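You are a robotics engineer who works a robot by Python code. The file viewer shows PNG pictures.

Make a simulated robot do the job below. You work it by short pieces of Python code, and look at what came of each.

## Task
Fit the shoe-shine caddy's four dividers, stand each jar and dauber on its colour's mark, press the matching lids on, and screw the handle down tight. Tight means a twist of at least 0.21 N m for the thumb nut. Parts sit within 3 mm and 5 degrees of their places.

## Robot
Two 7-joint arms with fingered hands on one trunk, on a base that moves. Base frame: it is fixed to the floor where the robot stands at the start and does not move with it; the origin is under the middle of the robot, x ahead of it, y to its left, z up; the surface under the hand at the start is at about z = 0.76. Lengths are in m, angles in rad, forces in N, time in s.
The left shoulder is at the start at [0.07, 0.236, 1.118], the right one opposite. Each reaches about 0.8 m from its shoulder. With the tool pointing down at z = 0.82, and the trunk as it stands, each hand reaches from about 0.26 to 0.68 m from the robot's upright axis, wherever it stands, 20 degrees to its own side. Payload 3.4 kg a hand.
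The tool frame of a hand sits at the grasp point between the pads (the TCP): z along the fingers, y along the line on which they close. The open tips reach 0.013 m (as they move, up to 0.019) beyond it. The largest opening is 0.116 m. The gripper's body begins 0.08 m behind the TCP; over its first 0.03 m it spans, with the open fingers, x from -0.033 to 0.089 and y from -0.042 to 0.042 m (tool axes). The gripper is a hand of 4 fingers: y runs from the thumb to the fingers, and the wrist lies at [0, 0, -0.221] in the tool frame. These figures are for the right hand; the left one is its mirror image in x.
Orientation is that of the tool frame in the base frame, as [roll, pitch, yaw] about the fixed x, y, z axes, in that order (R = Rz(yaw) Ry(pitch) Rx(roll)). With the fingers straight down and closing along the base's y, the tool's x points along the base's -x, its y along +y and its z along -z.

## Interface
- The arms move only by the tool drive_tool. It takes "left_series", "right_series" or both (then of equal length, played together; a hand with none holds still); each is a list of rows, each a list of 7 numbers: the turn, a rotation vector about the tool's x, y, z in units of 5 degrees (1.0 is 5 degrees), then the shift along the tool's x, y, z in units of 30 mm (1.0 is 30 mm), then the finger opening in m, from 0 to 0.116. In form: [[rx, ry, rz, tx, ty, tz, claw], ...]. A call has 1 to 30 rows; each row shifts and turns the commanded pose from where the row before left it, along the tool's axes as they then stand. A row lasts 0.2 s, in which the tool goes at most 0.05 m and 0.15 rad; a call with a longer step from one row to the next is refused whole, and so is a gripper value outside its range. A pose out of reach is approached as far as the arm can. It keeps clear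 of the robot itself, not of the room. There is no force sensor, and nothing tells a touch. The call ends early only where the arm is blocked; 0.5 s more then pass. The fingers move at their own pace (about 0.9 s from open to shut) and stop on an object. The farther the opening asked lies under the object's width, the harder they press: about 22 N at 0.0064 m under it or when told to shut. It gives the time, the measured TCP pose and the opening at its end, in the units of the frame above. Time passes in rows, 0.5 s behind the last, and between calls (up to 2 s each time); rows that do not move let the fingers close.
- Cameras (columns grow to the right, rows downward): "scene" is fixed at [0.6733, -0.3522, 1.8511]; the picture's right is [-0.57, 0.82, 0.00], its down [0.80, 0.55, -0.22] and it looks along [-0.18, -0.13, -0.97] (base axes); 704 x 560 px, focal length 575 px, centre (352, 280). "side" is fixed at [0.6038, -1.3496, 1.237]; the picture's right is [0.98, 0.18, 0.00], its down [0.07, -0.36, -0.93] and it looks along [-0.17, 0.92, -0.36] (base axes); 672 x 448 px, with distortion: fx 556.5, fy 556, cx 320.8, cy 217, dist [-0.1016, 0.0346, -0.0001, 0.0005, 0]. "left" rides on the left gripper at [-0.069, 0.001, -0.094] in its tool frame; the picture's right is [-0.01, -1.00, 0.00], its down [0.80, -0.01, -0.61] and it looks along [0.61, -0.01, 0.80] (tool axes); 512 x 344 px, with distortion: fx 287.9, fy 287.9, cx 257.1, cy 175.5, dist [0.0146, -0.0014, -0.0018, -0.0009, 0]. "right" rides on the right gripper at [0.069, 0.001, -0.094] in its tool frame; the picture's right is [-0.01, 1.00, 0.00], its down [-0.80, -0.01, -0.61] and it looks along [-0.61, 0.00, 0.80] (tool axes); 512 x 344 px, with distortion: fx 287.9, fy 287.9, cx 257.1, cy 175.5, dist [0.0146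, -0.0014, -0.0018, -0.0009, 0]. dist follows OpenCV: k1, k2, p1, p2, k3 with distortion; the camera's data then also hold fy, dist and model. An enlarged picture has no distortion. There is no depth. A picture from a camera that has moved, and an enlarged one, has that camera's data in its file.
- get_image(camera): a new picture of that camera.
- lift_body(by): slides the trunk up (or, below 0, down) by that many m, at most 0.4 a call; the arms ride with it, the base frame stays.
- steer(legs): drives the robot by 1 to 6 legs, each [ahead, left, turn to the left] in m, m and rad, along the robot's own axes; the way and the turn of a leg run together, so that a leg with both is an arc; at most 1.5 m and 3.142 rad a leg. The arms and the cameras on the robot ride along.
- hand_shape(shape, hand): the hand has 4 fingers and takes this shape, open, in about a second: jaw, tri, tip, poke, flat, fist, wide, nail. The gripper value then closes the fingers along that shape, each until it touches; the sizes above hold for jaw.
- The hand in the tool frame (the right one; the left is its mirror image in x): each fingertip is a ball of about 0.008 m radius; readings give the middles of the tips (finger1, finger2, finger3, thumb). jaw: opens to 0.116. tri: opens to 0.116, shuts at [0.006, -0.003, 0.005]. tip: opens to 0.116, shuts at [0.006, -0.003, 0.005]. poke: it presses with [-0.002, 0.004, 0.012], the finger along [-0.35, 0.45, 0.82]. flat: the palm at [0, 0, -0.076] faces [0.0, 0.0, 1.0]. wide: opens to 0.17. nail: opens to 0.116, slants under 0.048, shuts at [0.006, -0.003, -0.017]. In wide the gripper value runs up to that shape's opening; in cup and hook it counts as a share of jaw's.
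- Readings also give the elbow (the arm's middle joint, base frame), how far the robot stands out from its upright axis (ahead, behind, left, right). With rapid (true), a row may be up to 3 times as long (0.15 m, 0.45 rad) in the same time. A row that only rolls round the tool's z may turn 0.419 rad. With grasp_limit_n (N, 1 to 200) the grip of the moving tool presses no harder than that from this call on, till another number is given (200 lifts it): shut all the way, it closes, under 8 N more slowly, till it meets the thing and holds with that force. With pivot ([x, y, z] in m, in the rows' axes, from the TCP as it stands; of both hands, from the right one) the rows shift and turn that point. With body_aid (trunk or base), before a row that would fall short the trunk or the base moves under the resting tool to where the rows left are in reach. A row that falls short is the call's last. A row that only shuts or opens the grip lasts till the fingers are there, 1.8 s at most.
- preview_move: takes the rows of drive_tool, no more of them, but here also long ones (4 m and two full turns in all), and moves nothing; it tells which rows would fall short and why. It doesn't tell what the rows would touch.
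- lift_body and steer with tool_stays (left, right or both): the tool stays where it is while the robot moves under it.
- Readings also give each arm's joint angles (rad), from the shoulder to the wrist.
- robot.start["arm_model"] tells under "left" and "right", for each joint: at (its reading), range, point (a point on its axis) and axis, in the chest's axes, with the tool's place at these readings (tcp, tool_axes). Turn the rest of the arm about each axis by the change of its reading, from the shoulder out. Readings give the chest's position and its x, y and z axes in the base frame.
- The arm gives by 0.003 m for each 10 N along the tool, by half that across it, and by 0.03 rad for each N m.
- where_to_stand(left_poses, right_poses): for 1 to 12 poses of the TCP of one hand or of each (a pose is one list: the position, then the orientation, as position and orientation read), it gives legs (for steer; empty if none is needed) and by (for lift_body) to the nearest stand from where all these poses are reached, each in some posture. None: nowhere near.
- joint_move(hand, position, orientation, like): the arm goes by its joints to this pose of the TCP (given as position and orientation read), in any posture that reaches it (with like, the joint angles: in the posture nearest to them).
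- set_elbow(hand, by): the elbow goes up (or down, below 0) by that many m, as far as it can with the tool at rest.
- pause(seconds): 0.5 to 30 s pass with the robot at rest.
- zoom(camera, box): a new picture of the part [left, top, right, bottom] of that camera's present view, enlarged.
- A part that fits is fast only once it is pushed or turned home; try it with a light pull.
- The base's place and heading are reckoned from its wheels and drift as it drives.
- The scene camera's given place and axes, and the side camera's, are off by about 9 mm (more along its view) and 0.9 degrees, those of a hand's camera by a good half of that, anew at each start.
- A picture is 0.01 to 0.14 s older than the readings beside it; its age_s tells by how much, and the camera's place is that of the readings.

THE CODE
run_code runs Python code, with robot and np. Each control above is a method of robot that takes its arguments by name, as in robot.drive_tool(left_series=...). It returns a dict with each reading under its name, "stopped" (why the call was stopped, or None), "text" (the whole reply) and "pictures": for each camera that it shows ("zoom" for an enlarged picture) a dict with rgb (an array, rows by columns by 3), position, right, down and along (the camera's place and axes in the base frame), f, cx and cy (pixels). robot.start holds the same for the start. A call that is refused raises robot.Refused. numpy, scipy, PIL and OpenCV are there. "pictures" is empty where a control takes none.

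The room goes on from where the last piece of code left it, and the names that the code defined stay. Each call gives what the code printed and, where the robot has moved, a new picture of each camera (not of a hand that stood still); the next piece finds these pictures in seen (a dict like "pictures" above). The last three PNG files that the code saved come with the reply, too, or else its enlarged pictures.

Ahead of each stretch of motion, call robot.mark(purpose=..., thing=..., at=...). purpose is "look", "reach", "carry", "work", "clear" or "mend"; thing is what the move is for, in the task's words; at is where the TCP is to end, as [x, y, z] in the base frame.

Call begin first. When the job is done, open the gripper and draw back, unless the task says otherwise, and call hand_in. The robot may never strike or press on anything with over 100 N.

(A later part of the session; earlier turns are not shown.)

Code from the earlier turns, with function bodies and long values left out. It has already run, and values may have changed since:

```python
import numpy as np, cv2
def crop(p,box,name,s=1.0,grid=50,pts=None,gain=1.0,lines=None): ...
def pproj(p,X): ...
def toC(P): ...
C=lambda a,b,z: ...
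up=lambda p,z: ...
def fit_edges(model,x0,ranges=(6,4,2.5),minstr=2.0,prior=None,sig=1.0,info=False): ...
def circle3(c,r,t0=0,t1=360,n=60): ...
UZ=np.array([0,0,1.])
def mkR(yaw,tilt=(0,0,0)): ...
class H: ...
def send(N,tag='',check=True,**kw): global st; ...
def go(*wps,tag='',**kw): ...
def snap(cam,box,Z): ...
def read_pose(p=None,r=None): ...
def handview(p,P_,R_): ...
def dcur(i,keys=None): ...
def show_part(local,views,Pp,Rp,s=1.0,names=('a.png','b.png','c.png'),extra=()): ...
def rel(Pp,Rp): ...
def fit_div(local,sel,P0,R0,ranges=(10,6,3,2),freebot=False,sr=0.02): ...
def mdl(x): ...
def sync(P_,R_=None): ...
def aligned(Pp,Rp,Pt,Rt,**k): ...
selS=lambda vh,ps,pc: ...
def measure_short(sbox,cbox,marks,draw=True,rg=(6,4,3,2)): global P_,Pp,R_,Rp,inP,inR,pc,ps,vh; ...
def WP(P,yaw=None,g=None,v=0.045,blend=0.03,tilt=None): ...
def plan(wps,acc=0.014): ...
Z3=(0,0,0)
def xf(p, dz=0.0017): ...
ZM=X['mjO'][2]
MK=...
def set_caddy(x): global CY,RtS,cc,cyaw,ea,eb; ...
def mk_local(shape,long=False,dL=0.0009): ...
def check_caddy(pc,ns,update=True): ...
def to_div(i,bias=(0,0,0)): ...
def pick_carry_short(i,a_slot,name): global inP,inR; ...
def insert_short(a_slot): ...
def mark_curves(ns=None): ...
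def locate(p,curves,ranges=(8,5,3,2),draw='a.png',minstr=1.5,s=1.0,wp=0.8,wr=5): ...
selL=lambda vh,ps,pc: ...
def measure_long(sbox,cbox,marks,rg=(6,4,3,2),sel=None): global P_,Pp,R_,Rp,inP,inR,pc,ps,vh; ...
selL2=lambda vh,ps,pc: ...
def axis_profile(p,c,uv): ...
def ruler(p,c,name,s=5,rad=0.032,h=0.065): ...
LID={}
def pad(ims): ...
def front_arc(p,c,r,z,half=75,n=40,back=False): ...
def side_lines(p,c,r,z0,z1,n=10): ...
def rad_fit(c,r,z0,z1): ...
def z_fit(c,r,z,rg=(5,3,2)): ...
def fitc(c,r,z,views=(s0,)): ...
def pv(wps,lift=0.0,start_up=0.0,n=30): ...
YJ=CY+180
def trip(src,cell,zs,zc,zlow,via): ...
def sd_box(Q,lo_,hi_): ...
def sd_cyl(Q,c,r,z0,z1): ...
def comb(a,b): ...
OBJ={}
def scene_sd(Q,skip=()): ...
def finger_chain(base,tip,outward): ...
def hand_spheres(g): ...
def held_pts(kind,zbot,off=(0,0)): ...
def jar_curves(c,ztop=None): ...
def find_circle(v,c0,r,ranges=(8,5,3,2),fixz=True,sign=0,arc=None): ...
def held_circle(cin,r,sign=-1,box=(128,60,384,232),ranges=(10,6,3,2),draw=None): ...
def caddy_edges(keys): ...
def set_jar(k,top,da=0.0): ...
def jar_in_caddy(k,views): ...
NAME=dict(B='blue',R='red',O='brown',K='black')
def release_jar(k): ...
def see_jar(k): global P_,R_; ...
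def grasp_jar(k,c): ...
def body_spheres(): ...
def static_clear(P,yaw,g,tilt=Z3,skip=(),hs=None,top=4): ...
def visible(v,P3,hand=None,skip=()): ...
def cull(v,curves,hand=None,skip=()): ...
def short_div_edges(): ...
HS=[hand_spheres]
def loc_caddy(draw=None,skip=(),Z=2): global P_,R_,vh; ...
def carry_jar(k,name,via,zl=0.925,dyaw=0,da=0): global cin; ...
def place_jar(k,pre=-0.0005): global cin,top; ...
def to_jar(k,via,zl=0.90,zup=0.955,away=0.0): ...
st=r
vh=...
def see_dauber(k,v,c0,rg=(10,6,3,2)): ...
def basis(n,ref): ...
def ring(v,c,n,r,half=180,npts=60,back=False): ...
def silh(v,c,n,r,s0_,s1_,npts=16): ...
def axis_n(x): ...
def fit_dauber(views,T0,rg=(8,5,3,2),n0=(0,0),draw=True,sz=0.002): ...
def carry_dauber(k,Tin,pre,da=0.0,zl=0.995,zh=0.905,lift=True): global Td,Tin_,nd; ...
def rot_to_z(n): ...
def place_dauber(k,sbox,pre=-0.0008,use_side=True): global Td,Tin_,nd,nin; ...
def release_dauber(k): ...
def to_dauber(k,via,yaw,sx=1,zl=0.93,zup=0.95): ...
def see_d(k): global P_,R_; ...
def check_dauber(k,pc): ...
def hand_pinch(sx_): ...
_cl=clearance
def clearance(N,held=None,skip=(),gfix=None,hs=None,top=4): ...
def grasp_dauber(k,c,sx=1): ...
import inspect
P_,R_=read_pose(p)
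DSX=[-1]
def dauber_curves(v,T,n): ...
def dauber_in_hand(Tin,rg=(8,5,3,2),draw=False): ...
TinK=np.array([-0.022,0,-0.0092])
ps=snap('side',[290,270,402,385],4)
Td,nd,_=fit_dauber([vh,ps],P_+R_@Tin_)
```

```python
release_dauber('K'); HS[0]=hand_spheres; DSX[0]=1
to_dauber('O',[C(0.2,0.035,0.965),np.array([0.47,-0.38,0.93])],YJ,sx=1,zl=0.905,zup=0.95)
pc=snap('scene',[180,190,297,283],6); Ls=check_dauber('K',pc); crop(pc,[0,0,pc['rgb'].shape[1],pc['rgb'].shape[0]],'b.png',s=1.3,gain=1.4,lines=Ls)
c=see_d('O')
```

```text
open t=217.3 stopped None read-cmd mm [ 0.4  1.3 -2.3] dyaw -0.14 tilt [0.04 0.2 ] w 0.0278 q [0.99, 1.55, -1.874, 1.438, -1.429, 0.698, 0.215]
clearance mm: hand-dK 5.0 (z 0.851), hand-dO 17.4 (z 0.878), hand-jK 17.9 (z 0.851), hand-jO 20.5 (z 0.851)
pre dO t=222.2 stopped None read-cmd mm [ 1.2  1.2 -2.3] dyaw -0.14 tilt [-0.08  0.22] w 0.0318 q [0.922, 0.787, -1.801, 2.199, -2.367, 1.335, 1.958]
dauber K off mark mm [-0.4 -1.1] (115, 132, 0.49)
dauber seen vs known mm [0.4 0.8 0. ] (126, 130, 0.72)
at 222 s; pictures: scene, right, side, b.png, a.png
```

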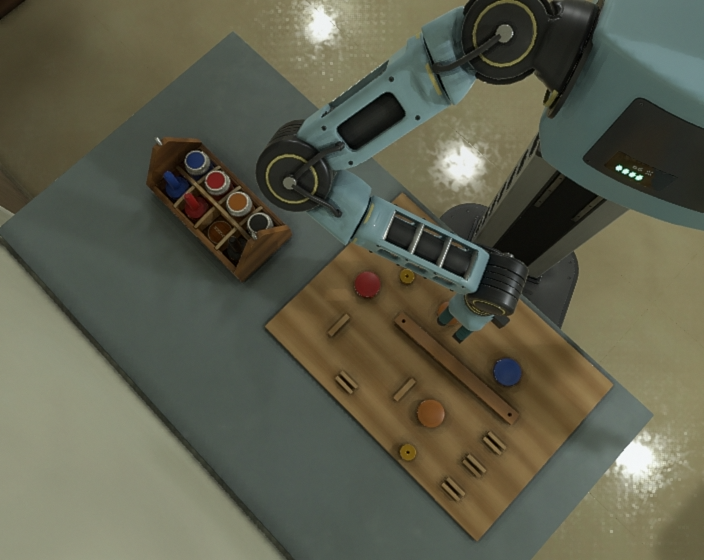

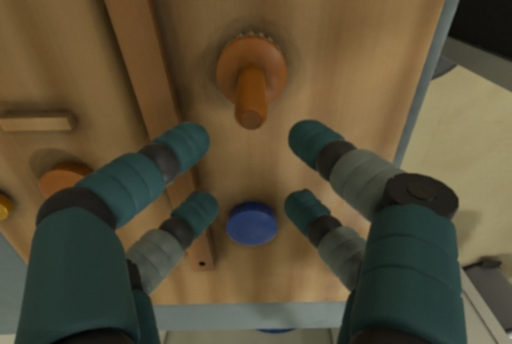

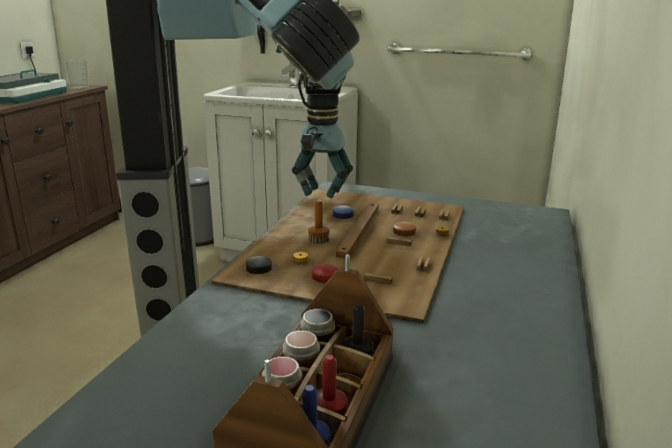

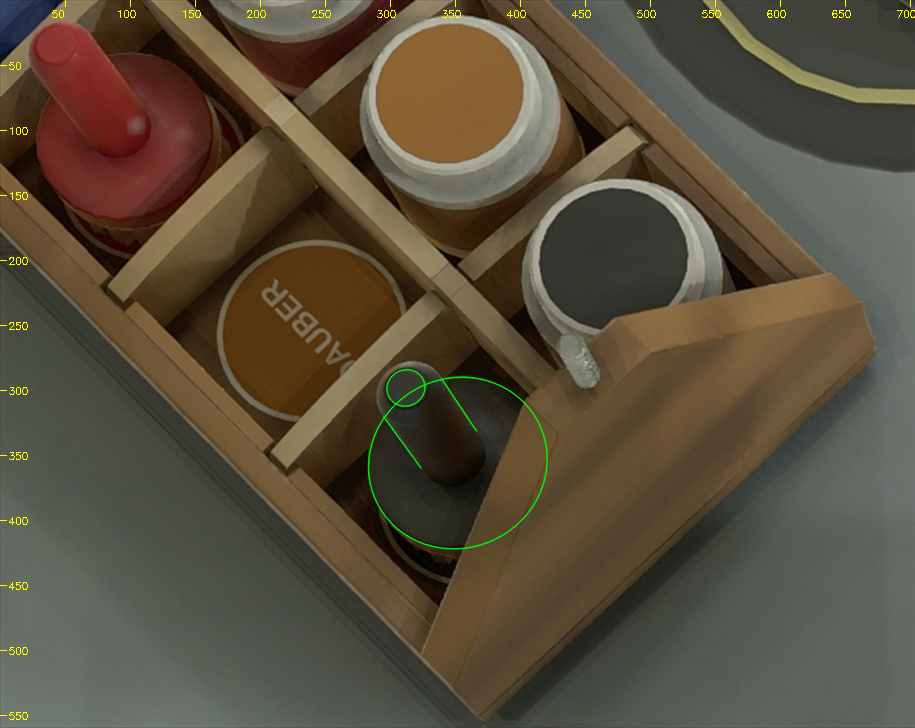

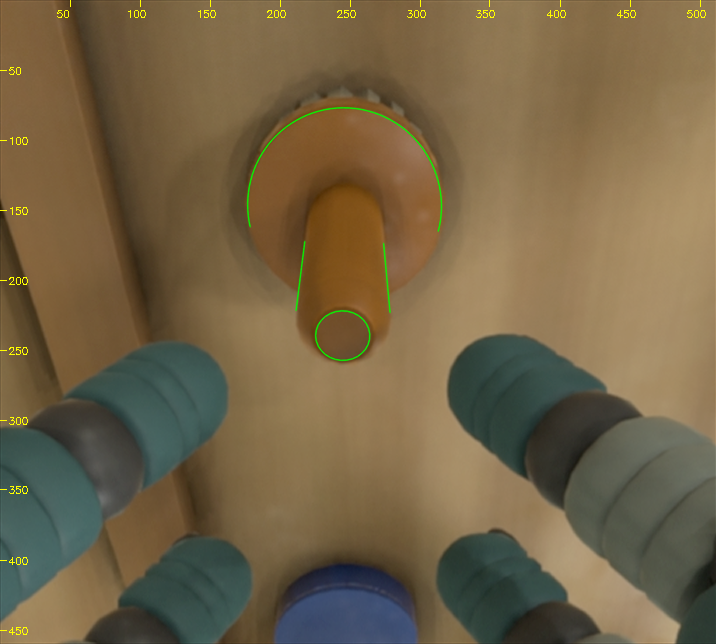

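```python
TinO=grasp_dauber('O',c,sx=1)
robot.mark(purpose='carry',thing='brown dauber',at=[float(v) for v in C(*MK['dO'],0.848)-mkR(YJ)[:,0]*TinO[0]])
go(WP(H.P+[0,0,0.015],v=0.012),tag='lift')
T2,stt=dauber_in_hand(TinO); assert stt[2]<1 and abs(T2[0]-0.019)<0.003 and abs(T2[1])<0.005
carry_dauber('O',T2,lambda:[WP(up(H.P,0.885),blend=0.02),WP(np.array([0.47,-0.42,0.935]),blend=0.06),WP(C(0.22,0.035,0.995),blend=0.05)],da=0.001,zh=0.92,lift=False)
loc_caddy(); ps=snap('side',[285,280,397,395],4); Td,nd,_=fit_dauber([vh,ps],P_+R_@Tin_)
print(R_.T@(Td-P_), toC(P_), nd)
```

```text
clearance mm: hand-dO 5.7 (z 0.845), hand-handle 59.0 (z 0.845), hand-top 64.0 (z 0.845), hand-lB 97.6 (z 0.845)
down t=223.5 stopped None read-cmd mm [ 0.1 -0.3 -1.2] dyaw -0.14 tilt [-0.08  0.22] w 0.0263 q [0.871, 0.747, -1.82, 2.1, -2.416, 1.276, 1.944]
top in tool mm [19.9  0.2 -8.2] lean deg [-0.1  0.3] (141, 150, 0.59)
close t=224.9 stopped None read-cmd mm [ 0.2 -0.3 -1.2] dyaw -0.14 tilt [-0.08  0.22] w 0.0074 q [0.871, 0.749, -1.82, 2.1, -2.416, 1.276, 1.946]
[[0.0191, 0.014, 0.0057], [-0.0189, 0.0076, 0.0054], [-0.0181, -0.0055, 0.0048], [0.0192, -0.0151, 0.0038]]
lift t=225.9 stopped None read-cmd mm [ 0.8 -1.4 -0.6] dyaw -0.14 tilt [0.04 0.2 ] w 0.0074 q [0.888, 0.768, -1.805, 2.149, -2.395, 1.309, 1.948]
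top in tool mm [20.1  0.9 -8.2] lean deg [-1.6  0.2] (140, 150, 0.52)
top in tool mm [20.1  0.9 -8.2] lean deg [-1.6  0.2] (141, 150, 0.53)
clearance mm: held-stud 12.1 (z 0.995), held-jO 23.2 (z 0.920), held-dK 28.6 (z 0.930), held-longdiv 29.1 (z 0.920)
carry t=231.0 stopped None read-cmd mm [ 1.2 -2.2  0.8] dyaw -0.08 tilt [-0.1   0.11] w 0.0071 q [1.15, 1.761, -1.813, 1.592, -1.492, 0.916, 0.185]
locate (321, 325, 0.32) vs read mm [-1.4  0.7  0.1] | true-cmd mm [ 0.  -1.7  1.7] dyaw -0.12 tilt [-0.1   0.01]
dauber top [0.027  0.0296 0.9314] foot [0.0281 0.0315 0.8461] (269, 312, 0.43)
[ 0.0225  0.0006 -0.0097] [0.0494 0.0303 0.9217] [-0.0237 -0.0097  0.9997]
at 231 s; pictures: scene, right, side, a.png, b.png
```

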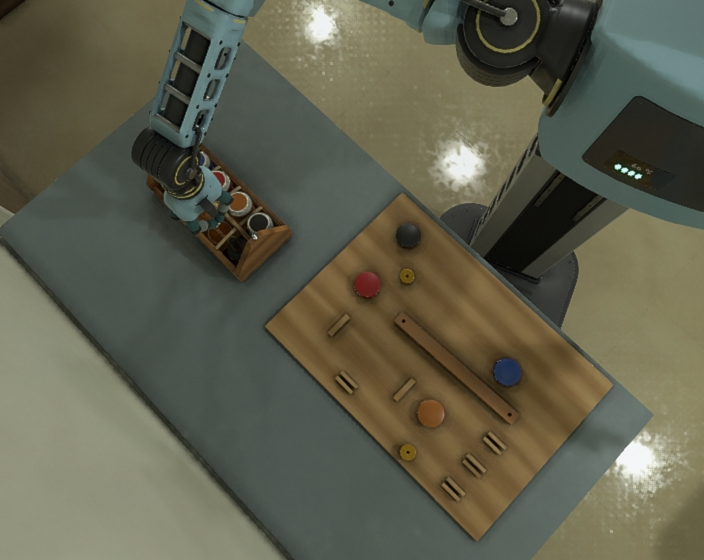

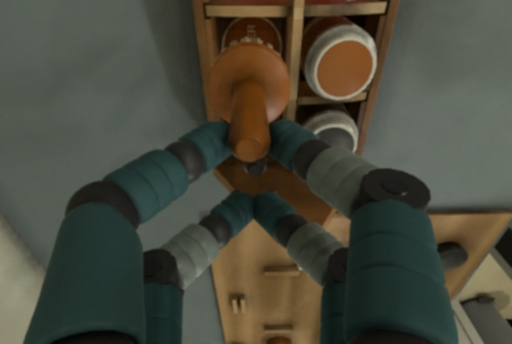

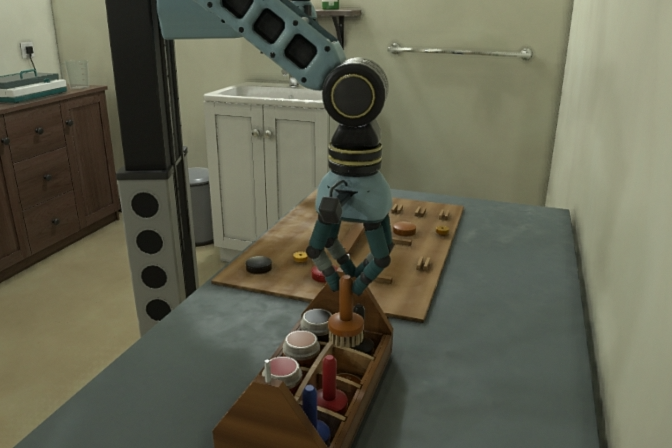

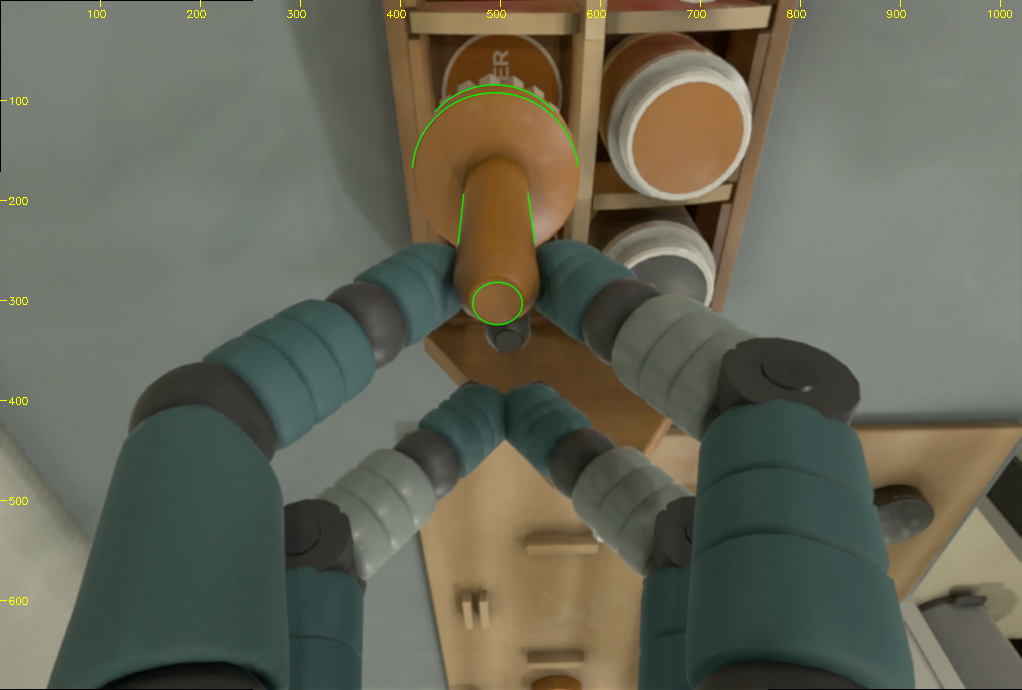

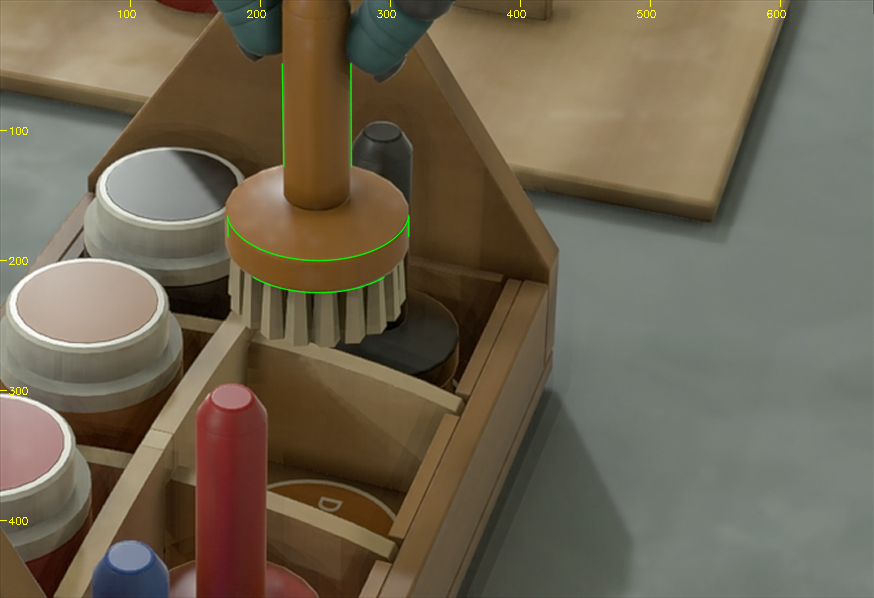

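```python
place_dauber('O',[290,310,402,395],pre=-0.0022,use_side=True)
```

```text
clearance mm: held-shortdiv 1.6 (z 0.880), held-longdiv 3.2 (z 0.885), hand-dK 5.6 (z 0.860), held-wall 6.5 (z 0.850)
lower t=232.6 stopped None read-cmd mm [-0.7  0.8 -0.8] dyaw -0.15 tilt [-1.01  1.5 ] w 0.0076 q [1.035, 1.557, -1.913, 1.405, -1.412, 0.733, 0.175]
locate (260, 270, 0.35) vs read mm [-0.7  0.5  0.1] | true-cmd mm [-1.   2.  -0.7] dyaw -0.13 tilt [-0.95  1.48]
dauber top [0.0286 0.0284 0.8599] foot [0.0287 0.0294 0.7746] (247, 312, 0.44)
set t=233.3 stopped None read-cmd mm [0.  0.8 0.1] dyaw -0.15 tilt [-1.01  1.5 ] w 0.007 q [1.028, 1.543, -1.915, 1.389, -1.403, 0.724, 0.171]
locate (262, 268, 0.35) vs read mm [-0.7 -0.3 -0.5] | true-cmd mm [-0.5  0.6  0.1] dyaw -0.21 tilt [-0.99  1.42]
dauber top [0.0286 0.03   0.8568] foot [0.029  0.0298 0.7715] (252, 312, 0.4)
at 233 s; pictures: scene, right, side, a.png, b.png
```

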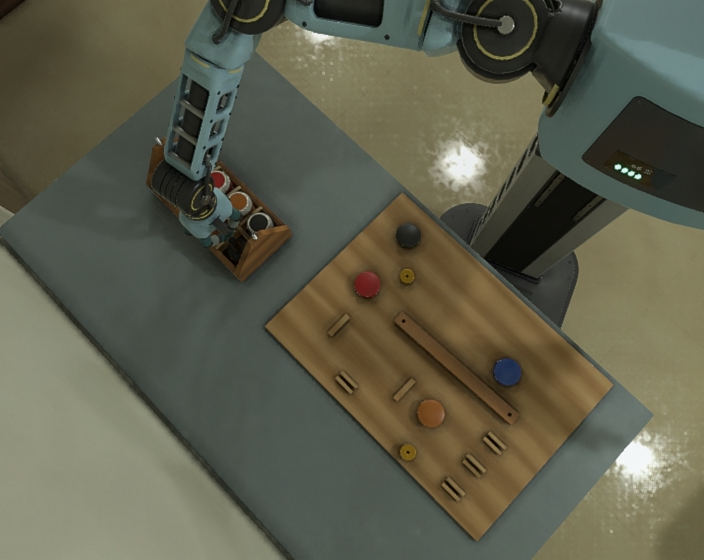

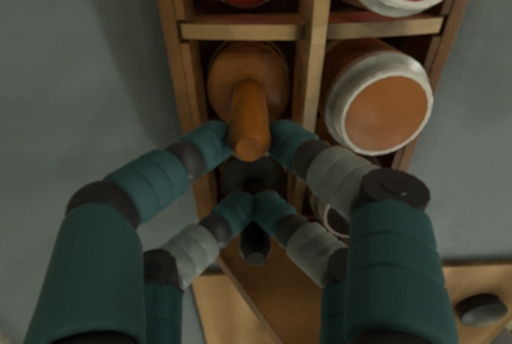

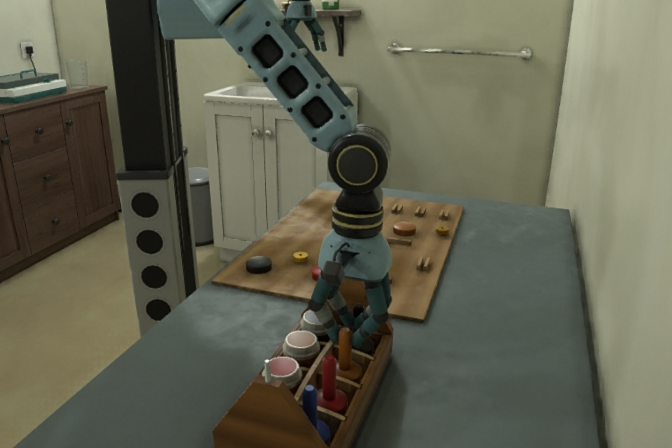

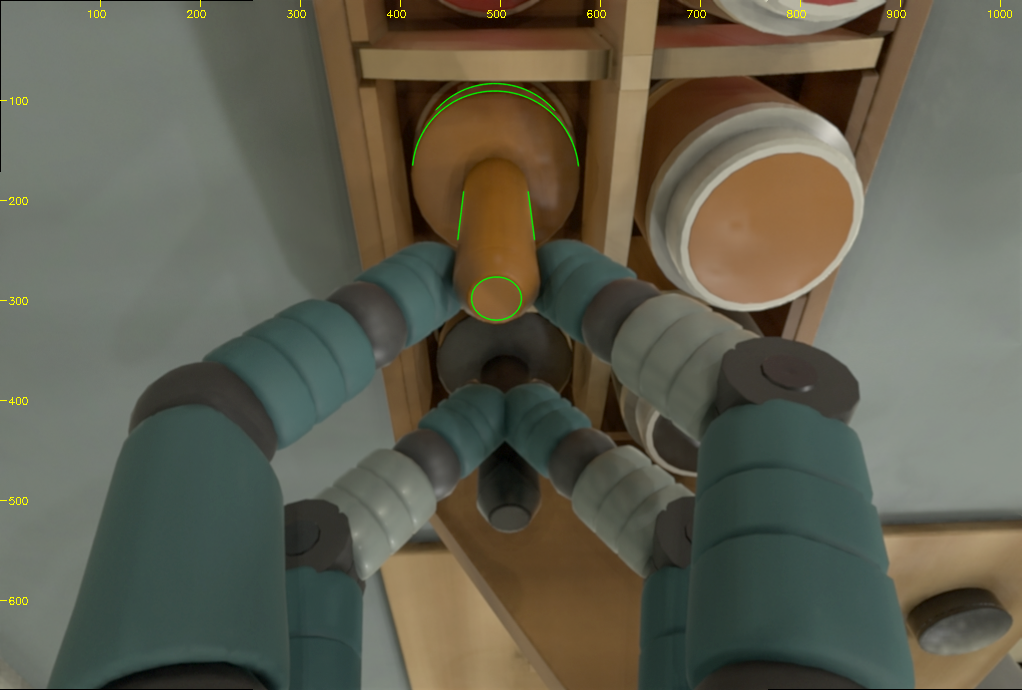

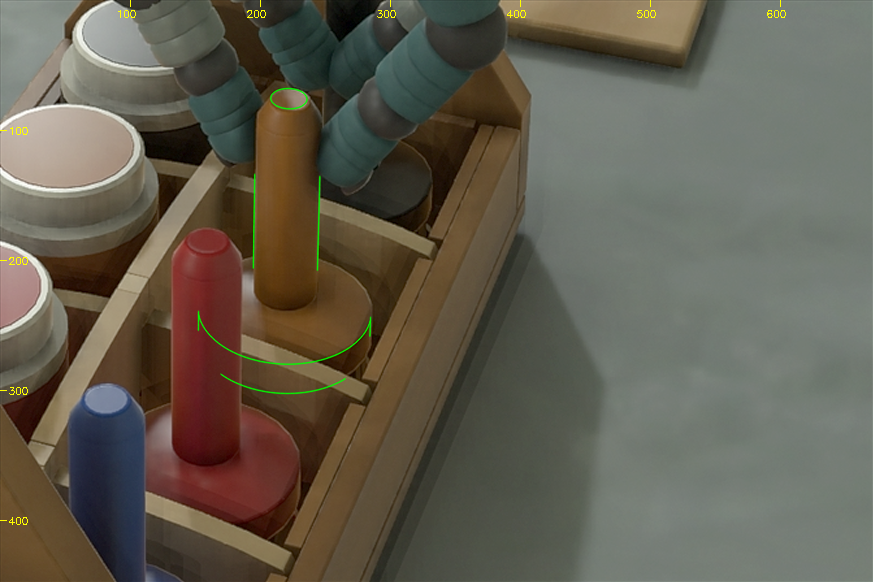

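```python
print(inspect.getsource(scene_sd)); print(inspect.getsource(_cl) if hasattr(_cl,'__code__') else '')
OBJ['dO']=C(0.029,0.0298,ZM)
print({k:np.round(toC(OBJ[k])[:2]*1000,1) for k in OBJ if k[0] in 'jd'})
def sc(P,yaw,g,tilt=Z3,skip=(),hs=None):
    S=(hs or hand_spheres)(g); Q=np.array(P)+S[:,:3]@mkR(yaw,tilt).T
    o={k:(v-S[:,3]).min() for k,v in scene_sd(Q,skip).items()}; k=min(o,key=o.get); return o[k],k
for k in 'BROK':
    print(k)
    for dy in (-100,-90,-80,-60,-45,-30,-20,-15,-10,-7,-4,-2,0,2,4,7,10,15,20,30,45,60,80,90,100):
        P=up(OBJ['j'+k],0.8315)
        a=sc(P,YJ+dy,0.034,skip=('j'+k,)); b=sc(P,YJ+dy,0.044,skip=('j'+k,))
        if a[0]>-0.003: print('  dy',dy,'closed %.1f %s | open %.1f %s'%(a[0]*1000,a[1],b[0]*1000,b[1]))
```

```text
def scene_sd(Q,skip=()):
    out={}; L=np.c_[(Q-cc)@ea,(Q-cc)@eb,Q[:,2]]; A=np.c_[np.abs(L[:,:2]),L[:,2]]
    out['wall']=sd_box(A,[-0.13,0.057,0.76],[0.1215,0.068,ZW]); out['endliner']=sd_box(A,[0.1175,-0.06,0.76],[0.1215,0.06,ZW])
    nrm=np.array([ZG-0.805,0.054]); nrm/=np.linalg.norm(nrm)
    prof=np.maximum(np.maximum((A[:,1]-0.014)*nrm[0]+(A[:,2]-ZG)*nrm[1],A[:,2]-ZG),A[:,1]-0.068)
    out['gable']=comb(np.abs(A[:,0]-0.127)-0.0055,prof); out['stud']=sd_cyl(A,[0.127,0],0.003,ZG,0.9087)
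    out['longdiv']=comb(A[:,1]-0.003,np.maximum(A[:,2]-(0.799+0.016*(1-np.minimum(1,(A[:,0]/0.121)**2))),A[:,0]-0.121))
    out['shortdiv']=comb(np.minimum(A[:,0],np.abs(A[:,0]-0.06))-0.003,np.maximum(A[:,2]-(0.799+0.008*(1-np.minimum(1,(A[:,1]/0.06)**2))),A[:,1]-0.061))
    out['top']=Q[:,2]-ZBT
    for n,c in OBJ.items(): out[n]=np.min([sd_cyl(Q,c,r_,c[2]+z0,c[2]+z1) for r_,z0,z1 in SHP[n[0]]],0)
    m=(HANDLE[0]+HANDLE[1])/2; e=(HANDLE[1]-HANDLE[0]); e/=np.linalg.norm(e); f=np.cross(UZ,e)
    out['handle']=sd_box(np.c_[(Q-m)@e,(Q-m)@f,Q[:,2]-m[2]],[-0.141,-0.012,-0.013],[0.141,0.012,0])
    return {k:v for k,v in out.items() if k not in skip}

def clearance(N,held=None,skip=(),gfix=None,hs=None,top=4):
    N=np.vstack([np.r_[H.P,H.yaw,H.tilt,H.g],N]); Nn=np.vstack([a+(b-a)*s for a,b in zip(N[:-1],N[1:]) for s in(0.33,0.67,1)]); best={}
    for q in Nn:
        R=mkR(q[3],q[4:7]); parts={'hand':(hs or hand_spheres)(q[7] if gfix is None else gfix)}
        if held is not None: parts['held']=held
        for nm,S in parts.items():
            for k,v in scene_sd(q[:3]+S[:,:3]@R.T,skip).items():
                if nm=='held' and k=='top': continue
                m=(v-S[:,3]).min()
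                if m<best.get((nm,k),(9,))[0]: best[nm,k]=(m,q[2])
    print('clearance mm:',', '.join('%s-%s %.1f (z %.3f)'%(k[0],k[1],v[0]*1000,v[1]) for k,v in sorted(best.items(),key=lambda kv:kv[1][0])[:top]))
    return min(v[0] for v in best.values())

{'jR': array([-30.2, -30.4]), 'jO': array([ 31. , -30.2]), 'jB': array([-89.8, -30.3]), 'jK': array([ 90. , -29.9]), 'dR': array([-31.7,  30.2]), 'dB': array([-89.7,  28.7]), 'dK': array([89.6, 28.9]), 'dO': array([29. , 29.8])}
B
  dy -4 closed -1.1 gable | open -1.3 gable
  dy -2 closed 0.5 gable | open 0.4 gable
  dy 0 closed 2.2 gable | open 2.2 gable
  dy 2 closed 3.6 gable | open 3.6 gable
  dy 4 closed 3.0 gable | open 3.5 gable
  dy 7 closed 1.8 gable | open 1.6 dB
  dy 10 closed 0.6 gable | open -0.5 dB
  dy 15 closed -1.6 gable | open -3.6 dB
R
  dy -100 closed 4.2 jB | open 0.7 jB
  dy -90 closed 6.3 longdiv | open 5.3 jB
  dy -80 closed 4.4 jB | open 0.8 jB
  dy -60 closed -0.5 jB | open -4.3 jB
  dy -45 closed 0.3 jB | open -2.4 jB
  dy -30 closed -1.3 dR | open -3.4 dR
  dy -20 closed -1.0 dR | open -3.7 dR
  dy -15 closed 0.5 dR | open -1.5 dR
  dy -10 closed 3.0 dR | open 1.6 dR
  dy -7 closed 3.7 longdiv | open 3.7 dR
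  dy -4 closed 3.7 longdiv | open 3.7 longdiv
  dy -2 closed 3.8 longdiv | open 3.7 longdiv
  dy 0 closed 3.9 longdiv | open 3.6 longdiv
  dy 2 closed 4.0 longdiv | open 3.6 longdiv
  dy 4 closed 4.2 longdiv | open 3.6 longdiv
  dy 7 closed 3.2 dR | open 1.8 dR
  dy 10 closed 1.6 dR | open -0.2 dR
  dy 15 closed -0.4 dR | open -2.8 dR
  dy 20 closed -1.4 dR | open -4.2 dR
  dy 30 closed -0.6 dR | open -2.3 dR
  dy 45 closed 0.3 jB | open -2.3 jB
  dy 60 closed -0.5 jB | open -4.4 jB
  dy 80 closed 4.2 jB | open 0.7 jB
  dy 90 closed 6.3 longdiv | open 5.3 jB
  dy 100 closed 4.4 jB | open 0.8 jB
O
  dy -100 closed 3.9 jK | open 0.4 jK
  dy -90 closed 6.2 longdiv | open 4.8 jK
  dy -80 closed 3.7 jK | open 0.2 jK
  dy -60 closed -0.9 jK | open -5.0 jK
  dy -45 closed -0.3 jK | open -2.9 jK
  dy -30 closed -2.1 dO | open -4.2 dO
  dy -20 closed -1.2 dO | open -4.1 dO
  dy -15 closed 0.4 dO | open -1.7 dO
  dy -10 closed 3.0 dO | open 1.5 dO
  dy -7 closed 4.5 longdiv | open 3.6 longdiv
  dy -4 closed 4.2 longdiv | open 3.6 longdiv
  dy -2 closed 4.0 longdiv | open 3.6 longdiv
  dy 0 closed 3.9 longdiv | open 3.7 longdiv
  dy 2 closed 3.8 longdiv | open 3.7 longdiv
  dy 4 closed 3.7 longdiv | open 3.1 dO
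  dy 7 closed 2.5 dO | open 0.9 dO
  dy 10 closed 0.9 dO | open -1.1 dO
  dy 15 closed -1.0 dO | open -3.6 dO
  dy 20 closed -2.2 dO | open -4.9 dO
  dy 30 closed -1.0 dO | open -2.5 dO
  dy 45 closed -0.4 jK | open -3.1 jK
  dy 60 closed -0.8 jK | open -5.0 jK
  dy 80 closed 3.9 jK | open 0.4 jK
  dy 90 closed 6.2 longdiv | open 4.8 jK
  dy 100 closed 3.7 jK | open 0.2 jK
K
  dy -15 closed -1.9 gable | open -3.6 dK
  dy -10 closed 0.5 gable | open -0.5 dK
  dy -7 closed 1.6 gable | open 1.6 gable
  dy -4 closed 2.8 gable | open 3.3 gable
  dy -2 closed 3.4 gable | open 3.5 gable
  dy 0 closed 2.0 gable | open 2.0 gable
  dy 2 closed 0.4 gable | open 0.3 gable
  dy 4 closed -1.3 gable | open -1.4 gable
at 233 s; pictures: none, as the robot has not moved
```

```python
print(LID)
for k in 'RKOB':
    print(k, static_clear(up(LID[k],0.7825),YJ,0.05,skip=('l'+k,)))
    pv([WP(up(H.P,0.95),tilt=Z3),WP(C(0.2,0.0,0.95)),WP(up(LID[k],0.84),YJ),WP(up(LID[k],0.7825),YJ)],0)
```

```text
{'K': array([ 0.3248, -0.4609]), 'R': array([ 0.4509, -0.471 ]), 'B': array([ 0.4406, -0.1657]), 'O': array([ 0.5834, -0.2408])}
R top 1.5, n1 15.0, lK 53.5, handle 59.8
K top 1.5, n1 22.1, lR 53.5, handle 99.0
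O top 1.5, n2 19.5, handle 34.4, lB 81.8
B handle 1.2, top 1.5, lO 81.8, n2 162.0
at 233 s; pictures: scene, side
```

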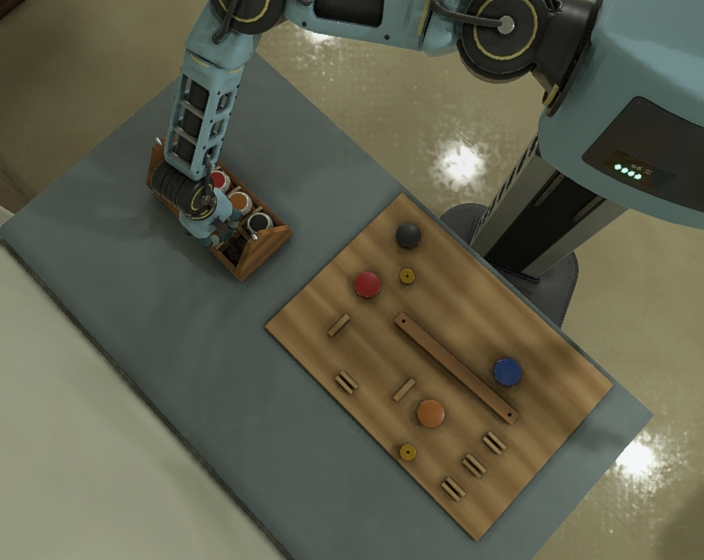

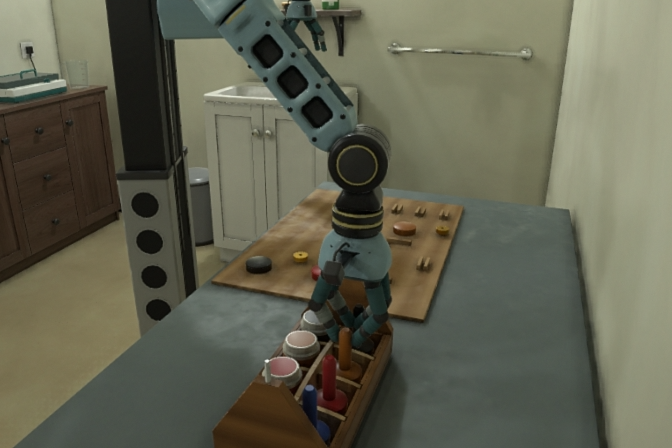

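```python
for k in 'RKOB':
    for yaw in ((YJ,YJ-30,YJ+30,YJ-60) if k in 'KB' else (YJ,)):
        via=[WP(np.array([0.42,-0.57,0.88]))] if k=='K' else []
        print(k,round(yaw),pv([WP(up(H.P,0.93),tilt=Z3),WP(C(0.18,0.0,0.93))]+via+[WP(up(LID[k],0.825),yaw),WP(up(LID[k],0.7825),yaw)],0), '|', static_clear(up(LID[k],0.7825),yaw,0.048,skip=('l'+k,'top'),top=2))
print(st['text'])
```

```text
R 260 ok | n1 15.5, lK 53.9
K 260 ok | n1 22.5, lR 53.9
K 230 ok | n1 38.0, lR 52.1
K 290 ok | n1 22.4, lR 50.7
K 200 ok | n1 41.8, lR 65.2
O 260 ok | n2 20.2, handle 35.0
B 260 ok | handle 2.1, lO 82.0
B 230 ok | handle -1.6, lO 82.6
B 290 ok | handle -1.7, lO 89.3
B 200 ok | handle 4.8, lO 87.1
time: 233.3
left_position: [0.2433, 0.3243, 1.0976]
left_orientation: [3.14, 0.001, -0.836]
left_gripper_width: 0.1159
left_shape: jaw
left_fingertips: [[-0.0192, 0.0653, 0.0047], [0.0186, 0.0665, 0.0048], [0.0191, -0.066, 0.0056], [-0.0198, -0.0658, 0.0056]]
left_joint angles: [1.766, 2.274, -1.677, 2.173, -1.649, 1.677, 0.426]
left_elbow: [-0.0382, 0.2013, 1.2875]
right_position: [0.5331, -0.7467, 0.8466]
right_orientation: [3.119, -0.022, -1.751]
right_gripper_width: 0.007
right_shape: tri
right_fingertips: [[0.019, 0.0133, 0.005], [-0.0193, 0.0072, 0.004], [-0.019, -0.0055, 0.004], [0.0187, -0.0125, 0.0038]]
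right_joint angles: [1.028, 1.543, -1.915, 1.389, -1.403, 0.724, 0.171]
right_elbow: [0.3412, -0.7092, 1.2951]
right joints allow a turn about the tool's z of: [2.793, -3.142]
trunk travel left (down, up): [-0.828, 0.112]
robot x, y, heading: [0.1367, -0.2319, 0.217]
stands out: [0.332, 0.263, 0.609, 0.677]
chest position: [0.1412, -0.2316, 1.3229]
chest axes: [[0.9779, 0.2092, -0.0007], [-0.2092, 0.9779, 0.0002], [0.0007, -0.0001, 1.0]]
at 233 s; pictures: scene, side
```

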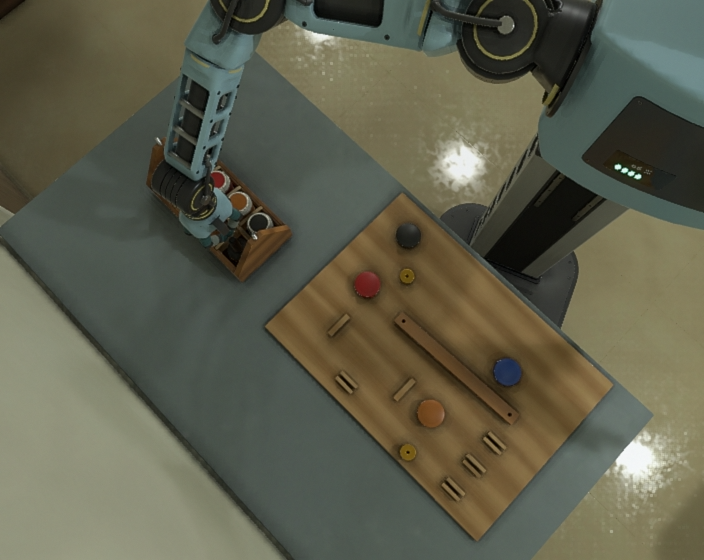

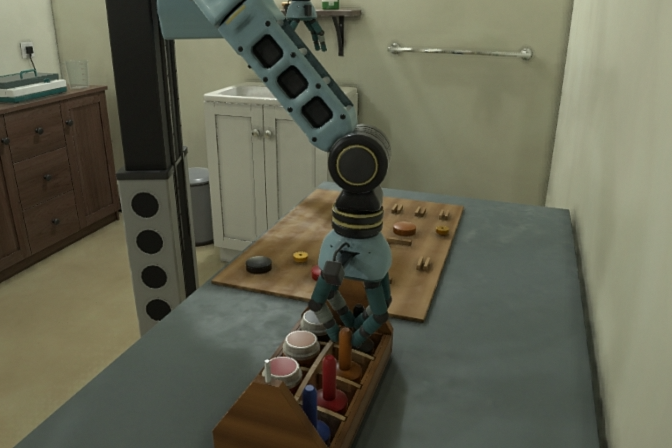

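```python
ZLT=0.781; ZLG=0.7828
def to_lid(k,first,via,yaw,zl=0.86,zh=0.808,g=0.05):
    robot.mark(purpose='reach',thing=NAME[k]+' lid',at=[float(LID[k][0]),float(LID[k][1]),ZLG])
    N=plan(first+[WP(p,blend=0.07) for p in via]+[WP(up(LID[k],zl),yaw,g=g,blend=0.03),WP(up(LID[k],zh),v=0.025)])
    m=clearance(N); assert m>0.001; send(N,'pre l'+k)
release_dauber('O'); HS[0]=hand_spheres
to_lid('R',[WP(up(H.P,0.875),v=0.02,blend=0.005),WP(up(H.P,0.945),blend=0.03,tilt=Z3,g=0.032)],[C(0.19,0.03,0.945)],YJ)
pc=snap('scene',[160,165,277,258],6); Ls=check_dauber('O',pc)+check_dauber('K',pc); crop(pc,[0,0,pc['rgb'].shape[1],pc['rgb'].shape[0]],'b.png',s=1.3,gain=1.4,lines=Ls)
p=snap('right',[170,60,341,175],3); P_,R_=read_pose(p); v=handview(p,P_,R_)
crop(v,[0,0,v['rgb'].shape[1],v['rgb'].shape[0]],'a.png',s=1.8,gain=1.3,lines=[pproj(v,circle3(up(LID['R'],ZLT),0.0242))])
```

```text
open t=234.4 stopped None read-cmd mm [-0.4  1.2 -0.6] dyaw -0.09 tilt [-1.02  1.44] w 0.0279 q [1.028, 1.541, -1.916, 1.389, -1.401, 0.723, 0.171]
clearance mm: hand-dO 5.4 (z 0.850), hand-dK 11.6 (z 0.850), hand-lR 17.8 (z 0.808), hand-jO 18.6 (z 0.850)
pre lR t=238.7 stopped None read-cmd mm [ 0.1  0.2 -2.1] dyaw -0.02 tilt [-0.28  0.08] w 0.0494 q [0.885, 1.248, -1.936, 2.035, -2.402, 0.855, 1.55]
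dauber O off mark mm [-1.6 -0.3] (123, 132, 0.25)
dauber K off mark mm [-0.8 -1.2] (101, 132, 0.58)
at 239 s; pictures: scene, right, side, b.png, a.png
```

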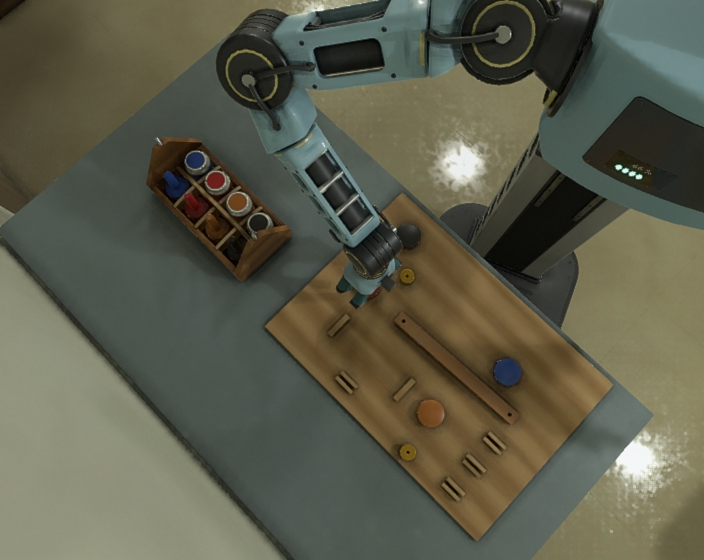

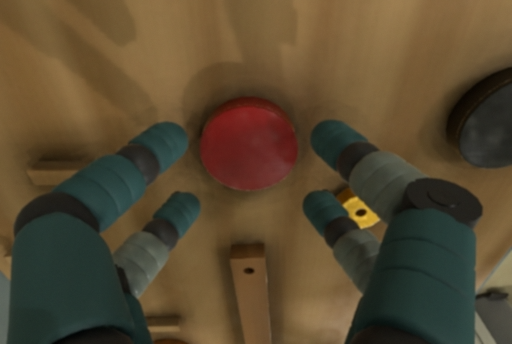

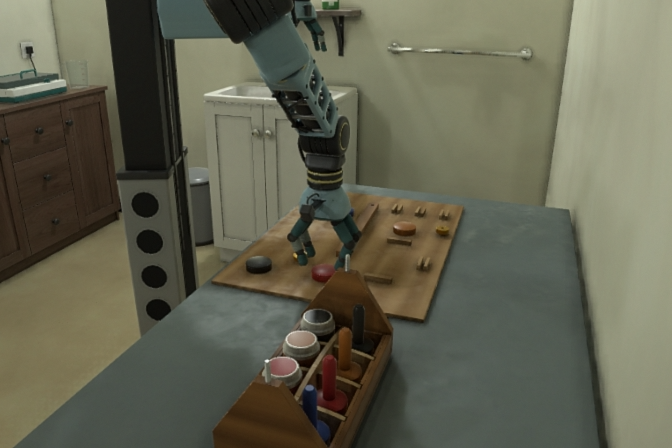

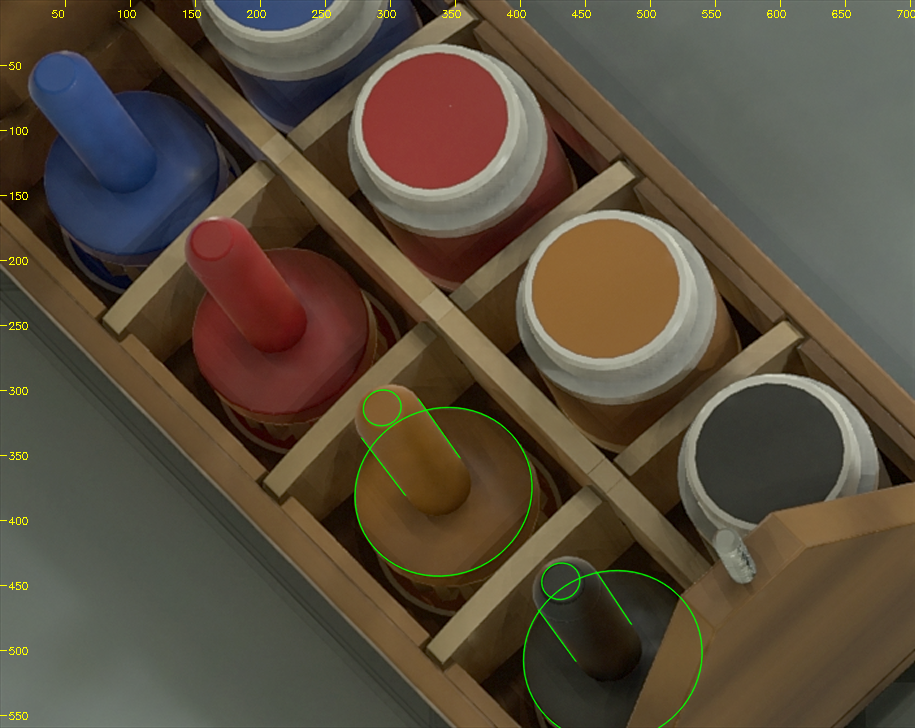

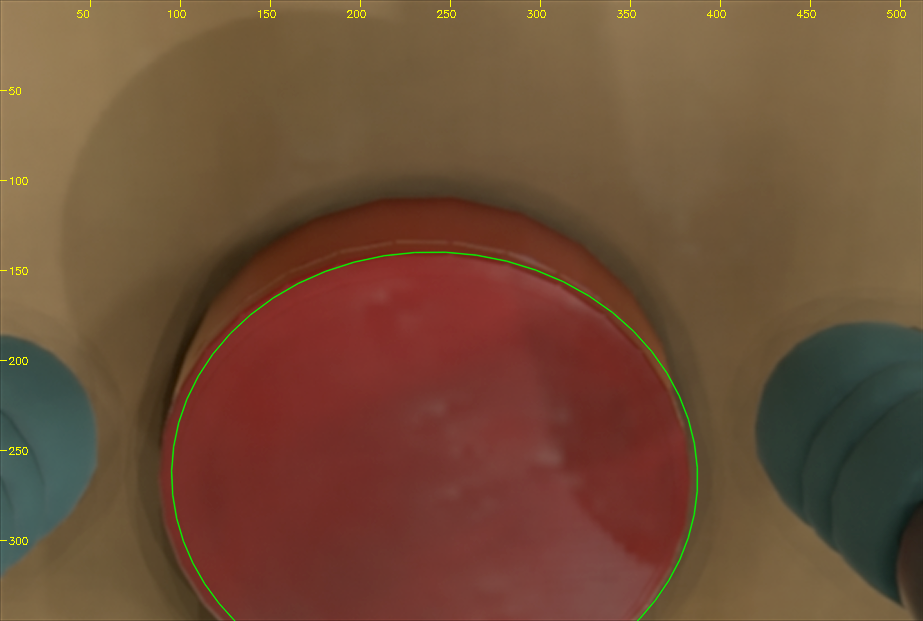

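```python
RL=0.0242; HL=0.013
def lid_curves(v,T,n,r=None):
    r=r or RL
    out=[ring(v,T-n*0.0003,n,r-0.0002,80,60,back=True),ring(v,T-n*HL,n,r,65,50)]
    if v['cam']=='side': out+=silh(v,T,n,r,-HL+0.001,-0.0015,8)
    return out
def see_lid(k,draw='a.png'):
    global P_,R_
    p=snap('right',[128,40,384,212],2); P_,R_=read_pose(p); v=handview(p,P_,R_)
    mdl=lambda x:[(v,c_) for c_ in lid_curves(v,x,UZ)]
    x,stt=fit_edges(mdl,up(LID[k],ZLT),(12,7,4,2),prior=lambda x:[(x[2]-ZLT)/0.002]); print('lid seen vs known mm',np.round((x-up(LID[k],ZLT))*1000,1),stt)
    if draw: crop(v,[0,0,512,344],draw,s=1.8,lines=[pproj(v,c_) for _,c_ in mdl(x)],gain=1.4)
    return x,stt
c,stt=see_lid('R')
```

```text
lid seen vs known mm [ 0.8 -0.7  2.3] (107, 110, 0.21)
at 239 s; pictures: a.png
```

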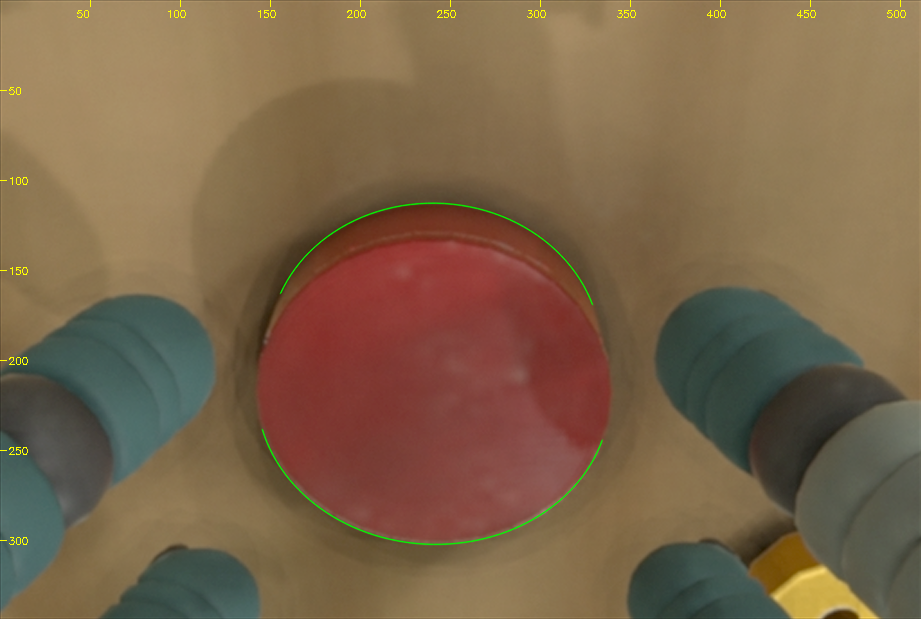

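```python
p=snap('right',[128,40,384,212],2); P_,R_=read_pose(p); v=handview(p,P_,R_)
x,stt=fit_edges(lambda x:[(v,c_) for c_ in lid_curves(v,np.r_[x[:2],ZLT],UZ,x[2])],np.r_[LID['R'],RL],(8,5,3,2)); print(np.round((x-np.r_[LID['R'],0])*1000,2),stt)
ps=snap('side',[280,235,364,291],6); 
xs,stt=fit_edges(lambda x:[(ps,c_) for c_ in lid_curves(ps,np.r_[LID['R'],x[0]],UZ,x[1])],np.r_[ZLT,RL],(6,4,2)); print(xs,stt)
crop(ps,[0,0,ps['rgb'].shape[1],ps['rgb'].shape[0]],'b.png',s=1.8,gain=1.4,lines=[pproj(ps,c_) for c_ in lid_curves(ps,np.r_[LID['R'],xs[0]],UZ,xs[1])])
RL=float(np.clip(x[2],0.024,0.0247)); c=np.r_[x[:2],ZLT]
def lid_in_hand(Tin,rg=(8,5,3,2),draw=None,sz=0.0003,lean=False):
    p=snap('right',[128,50,384,280],2); v=handview(p,np.zeros(3),np.eye(3))
    nn=lambda x:-np.array([x[3],x[4],1])/np.sqrt(1+x[3]**2+x[4]**2)
    def mdl(x):
        T=x[:3]; n=nn(x); return [(v,ring(v,T-n*0.0003,n,RL-0.0002,38,40,back=True)),(v,ring(v,T-n*HL,n,RL,36,40))]+[(v,circle_arc(v,T-n*0.0003,n,RL-0.0001,s*82,s*105,14)) for s in(-1,1)]
    x,stt=fit_edges(mdl,np.r_[Tin,0,0],rg,prior=lambda x:np.r_[(x[2]-Tin[2])/sz,x[3:]/(0.03 if lean else 0.0005)]); print('lid top in tool mm',np.round(x[:3]*1000,1),'lean',np.round(np.degrees(x[3:]),1),stt)
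    if draw: crop(v,[0,0,512,460],draw,s=1.7,gain=1.5,lines=[pproj(v,c_) for _,c_ in mdl(x)])
    return x[:3],stt
def circle_arc(v,c,n,r,t0,t1,m):
    e1,e2=basis(n,np.array(v['position'])-c); t=np.radians(np.linspace(t0,t1,m)); return c+r*(np.outer(np.cos(t),e1)+np.outer(np.sin(t),e2))
def down_lid(k,c,g=0.048):
    sync(P_); N=plan([WP(up(c,0.798),v=0.012,blend=0.003),WP(up(c,ZLG),g=g,v=0.012)]); clearance(N); send(N,'down')
    z=st['right_position'][2]; return lid_in_hand(np.array([0,0,z-ZLT]),draw='a.png')
Tin,stt=down_lid('R',c); print(st['right_position'])
```

```text
[ 1.14  0.68 24.69] (107, 110, 0.23)
[0.7814 0.024 ] (91, 126, 0.55)
clearance mm: hand-top 1.8 (z 0.783), hand-lR 3.7 (z 0.783), hand-n1 15.8 (z 0.783), hand-lK 54.9 (z 0.783)
down t=239.9 stopped None read-cmd mm [-0.3  0.2 -0.7] dyaw -0.02 tilt [-0.28  0.08] w 0.0476 q [0.843, 1.183, -1.936, 1.944, -2.417, 0.812, 1.564]
lid top in tool mm [0.2 0.5 1.8] lean [-0. -0.] (107, 108, 0.2)
[0.4517, -0.4701, 0.7821]
at 240 s; pictures: scene, right, side, b.png, a.png
```

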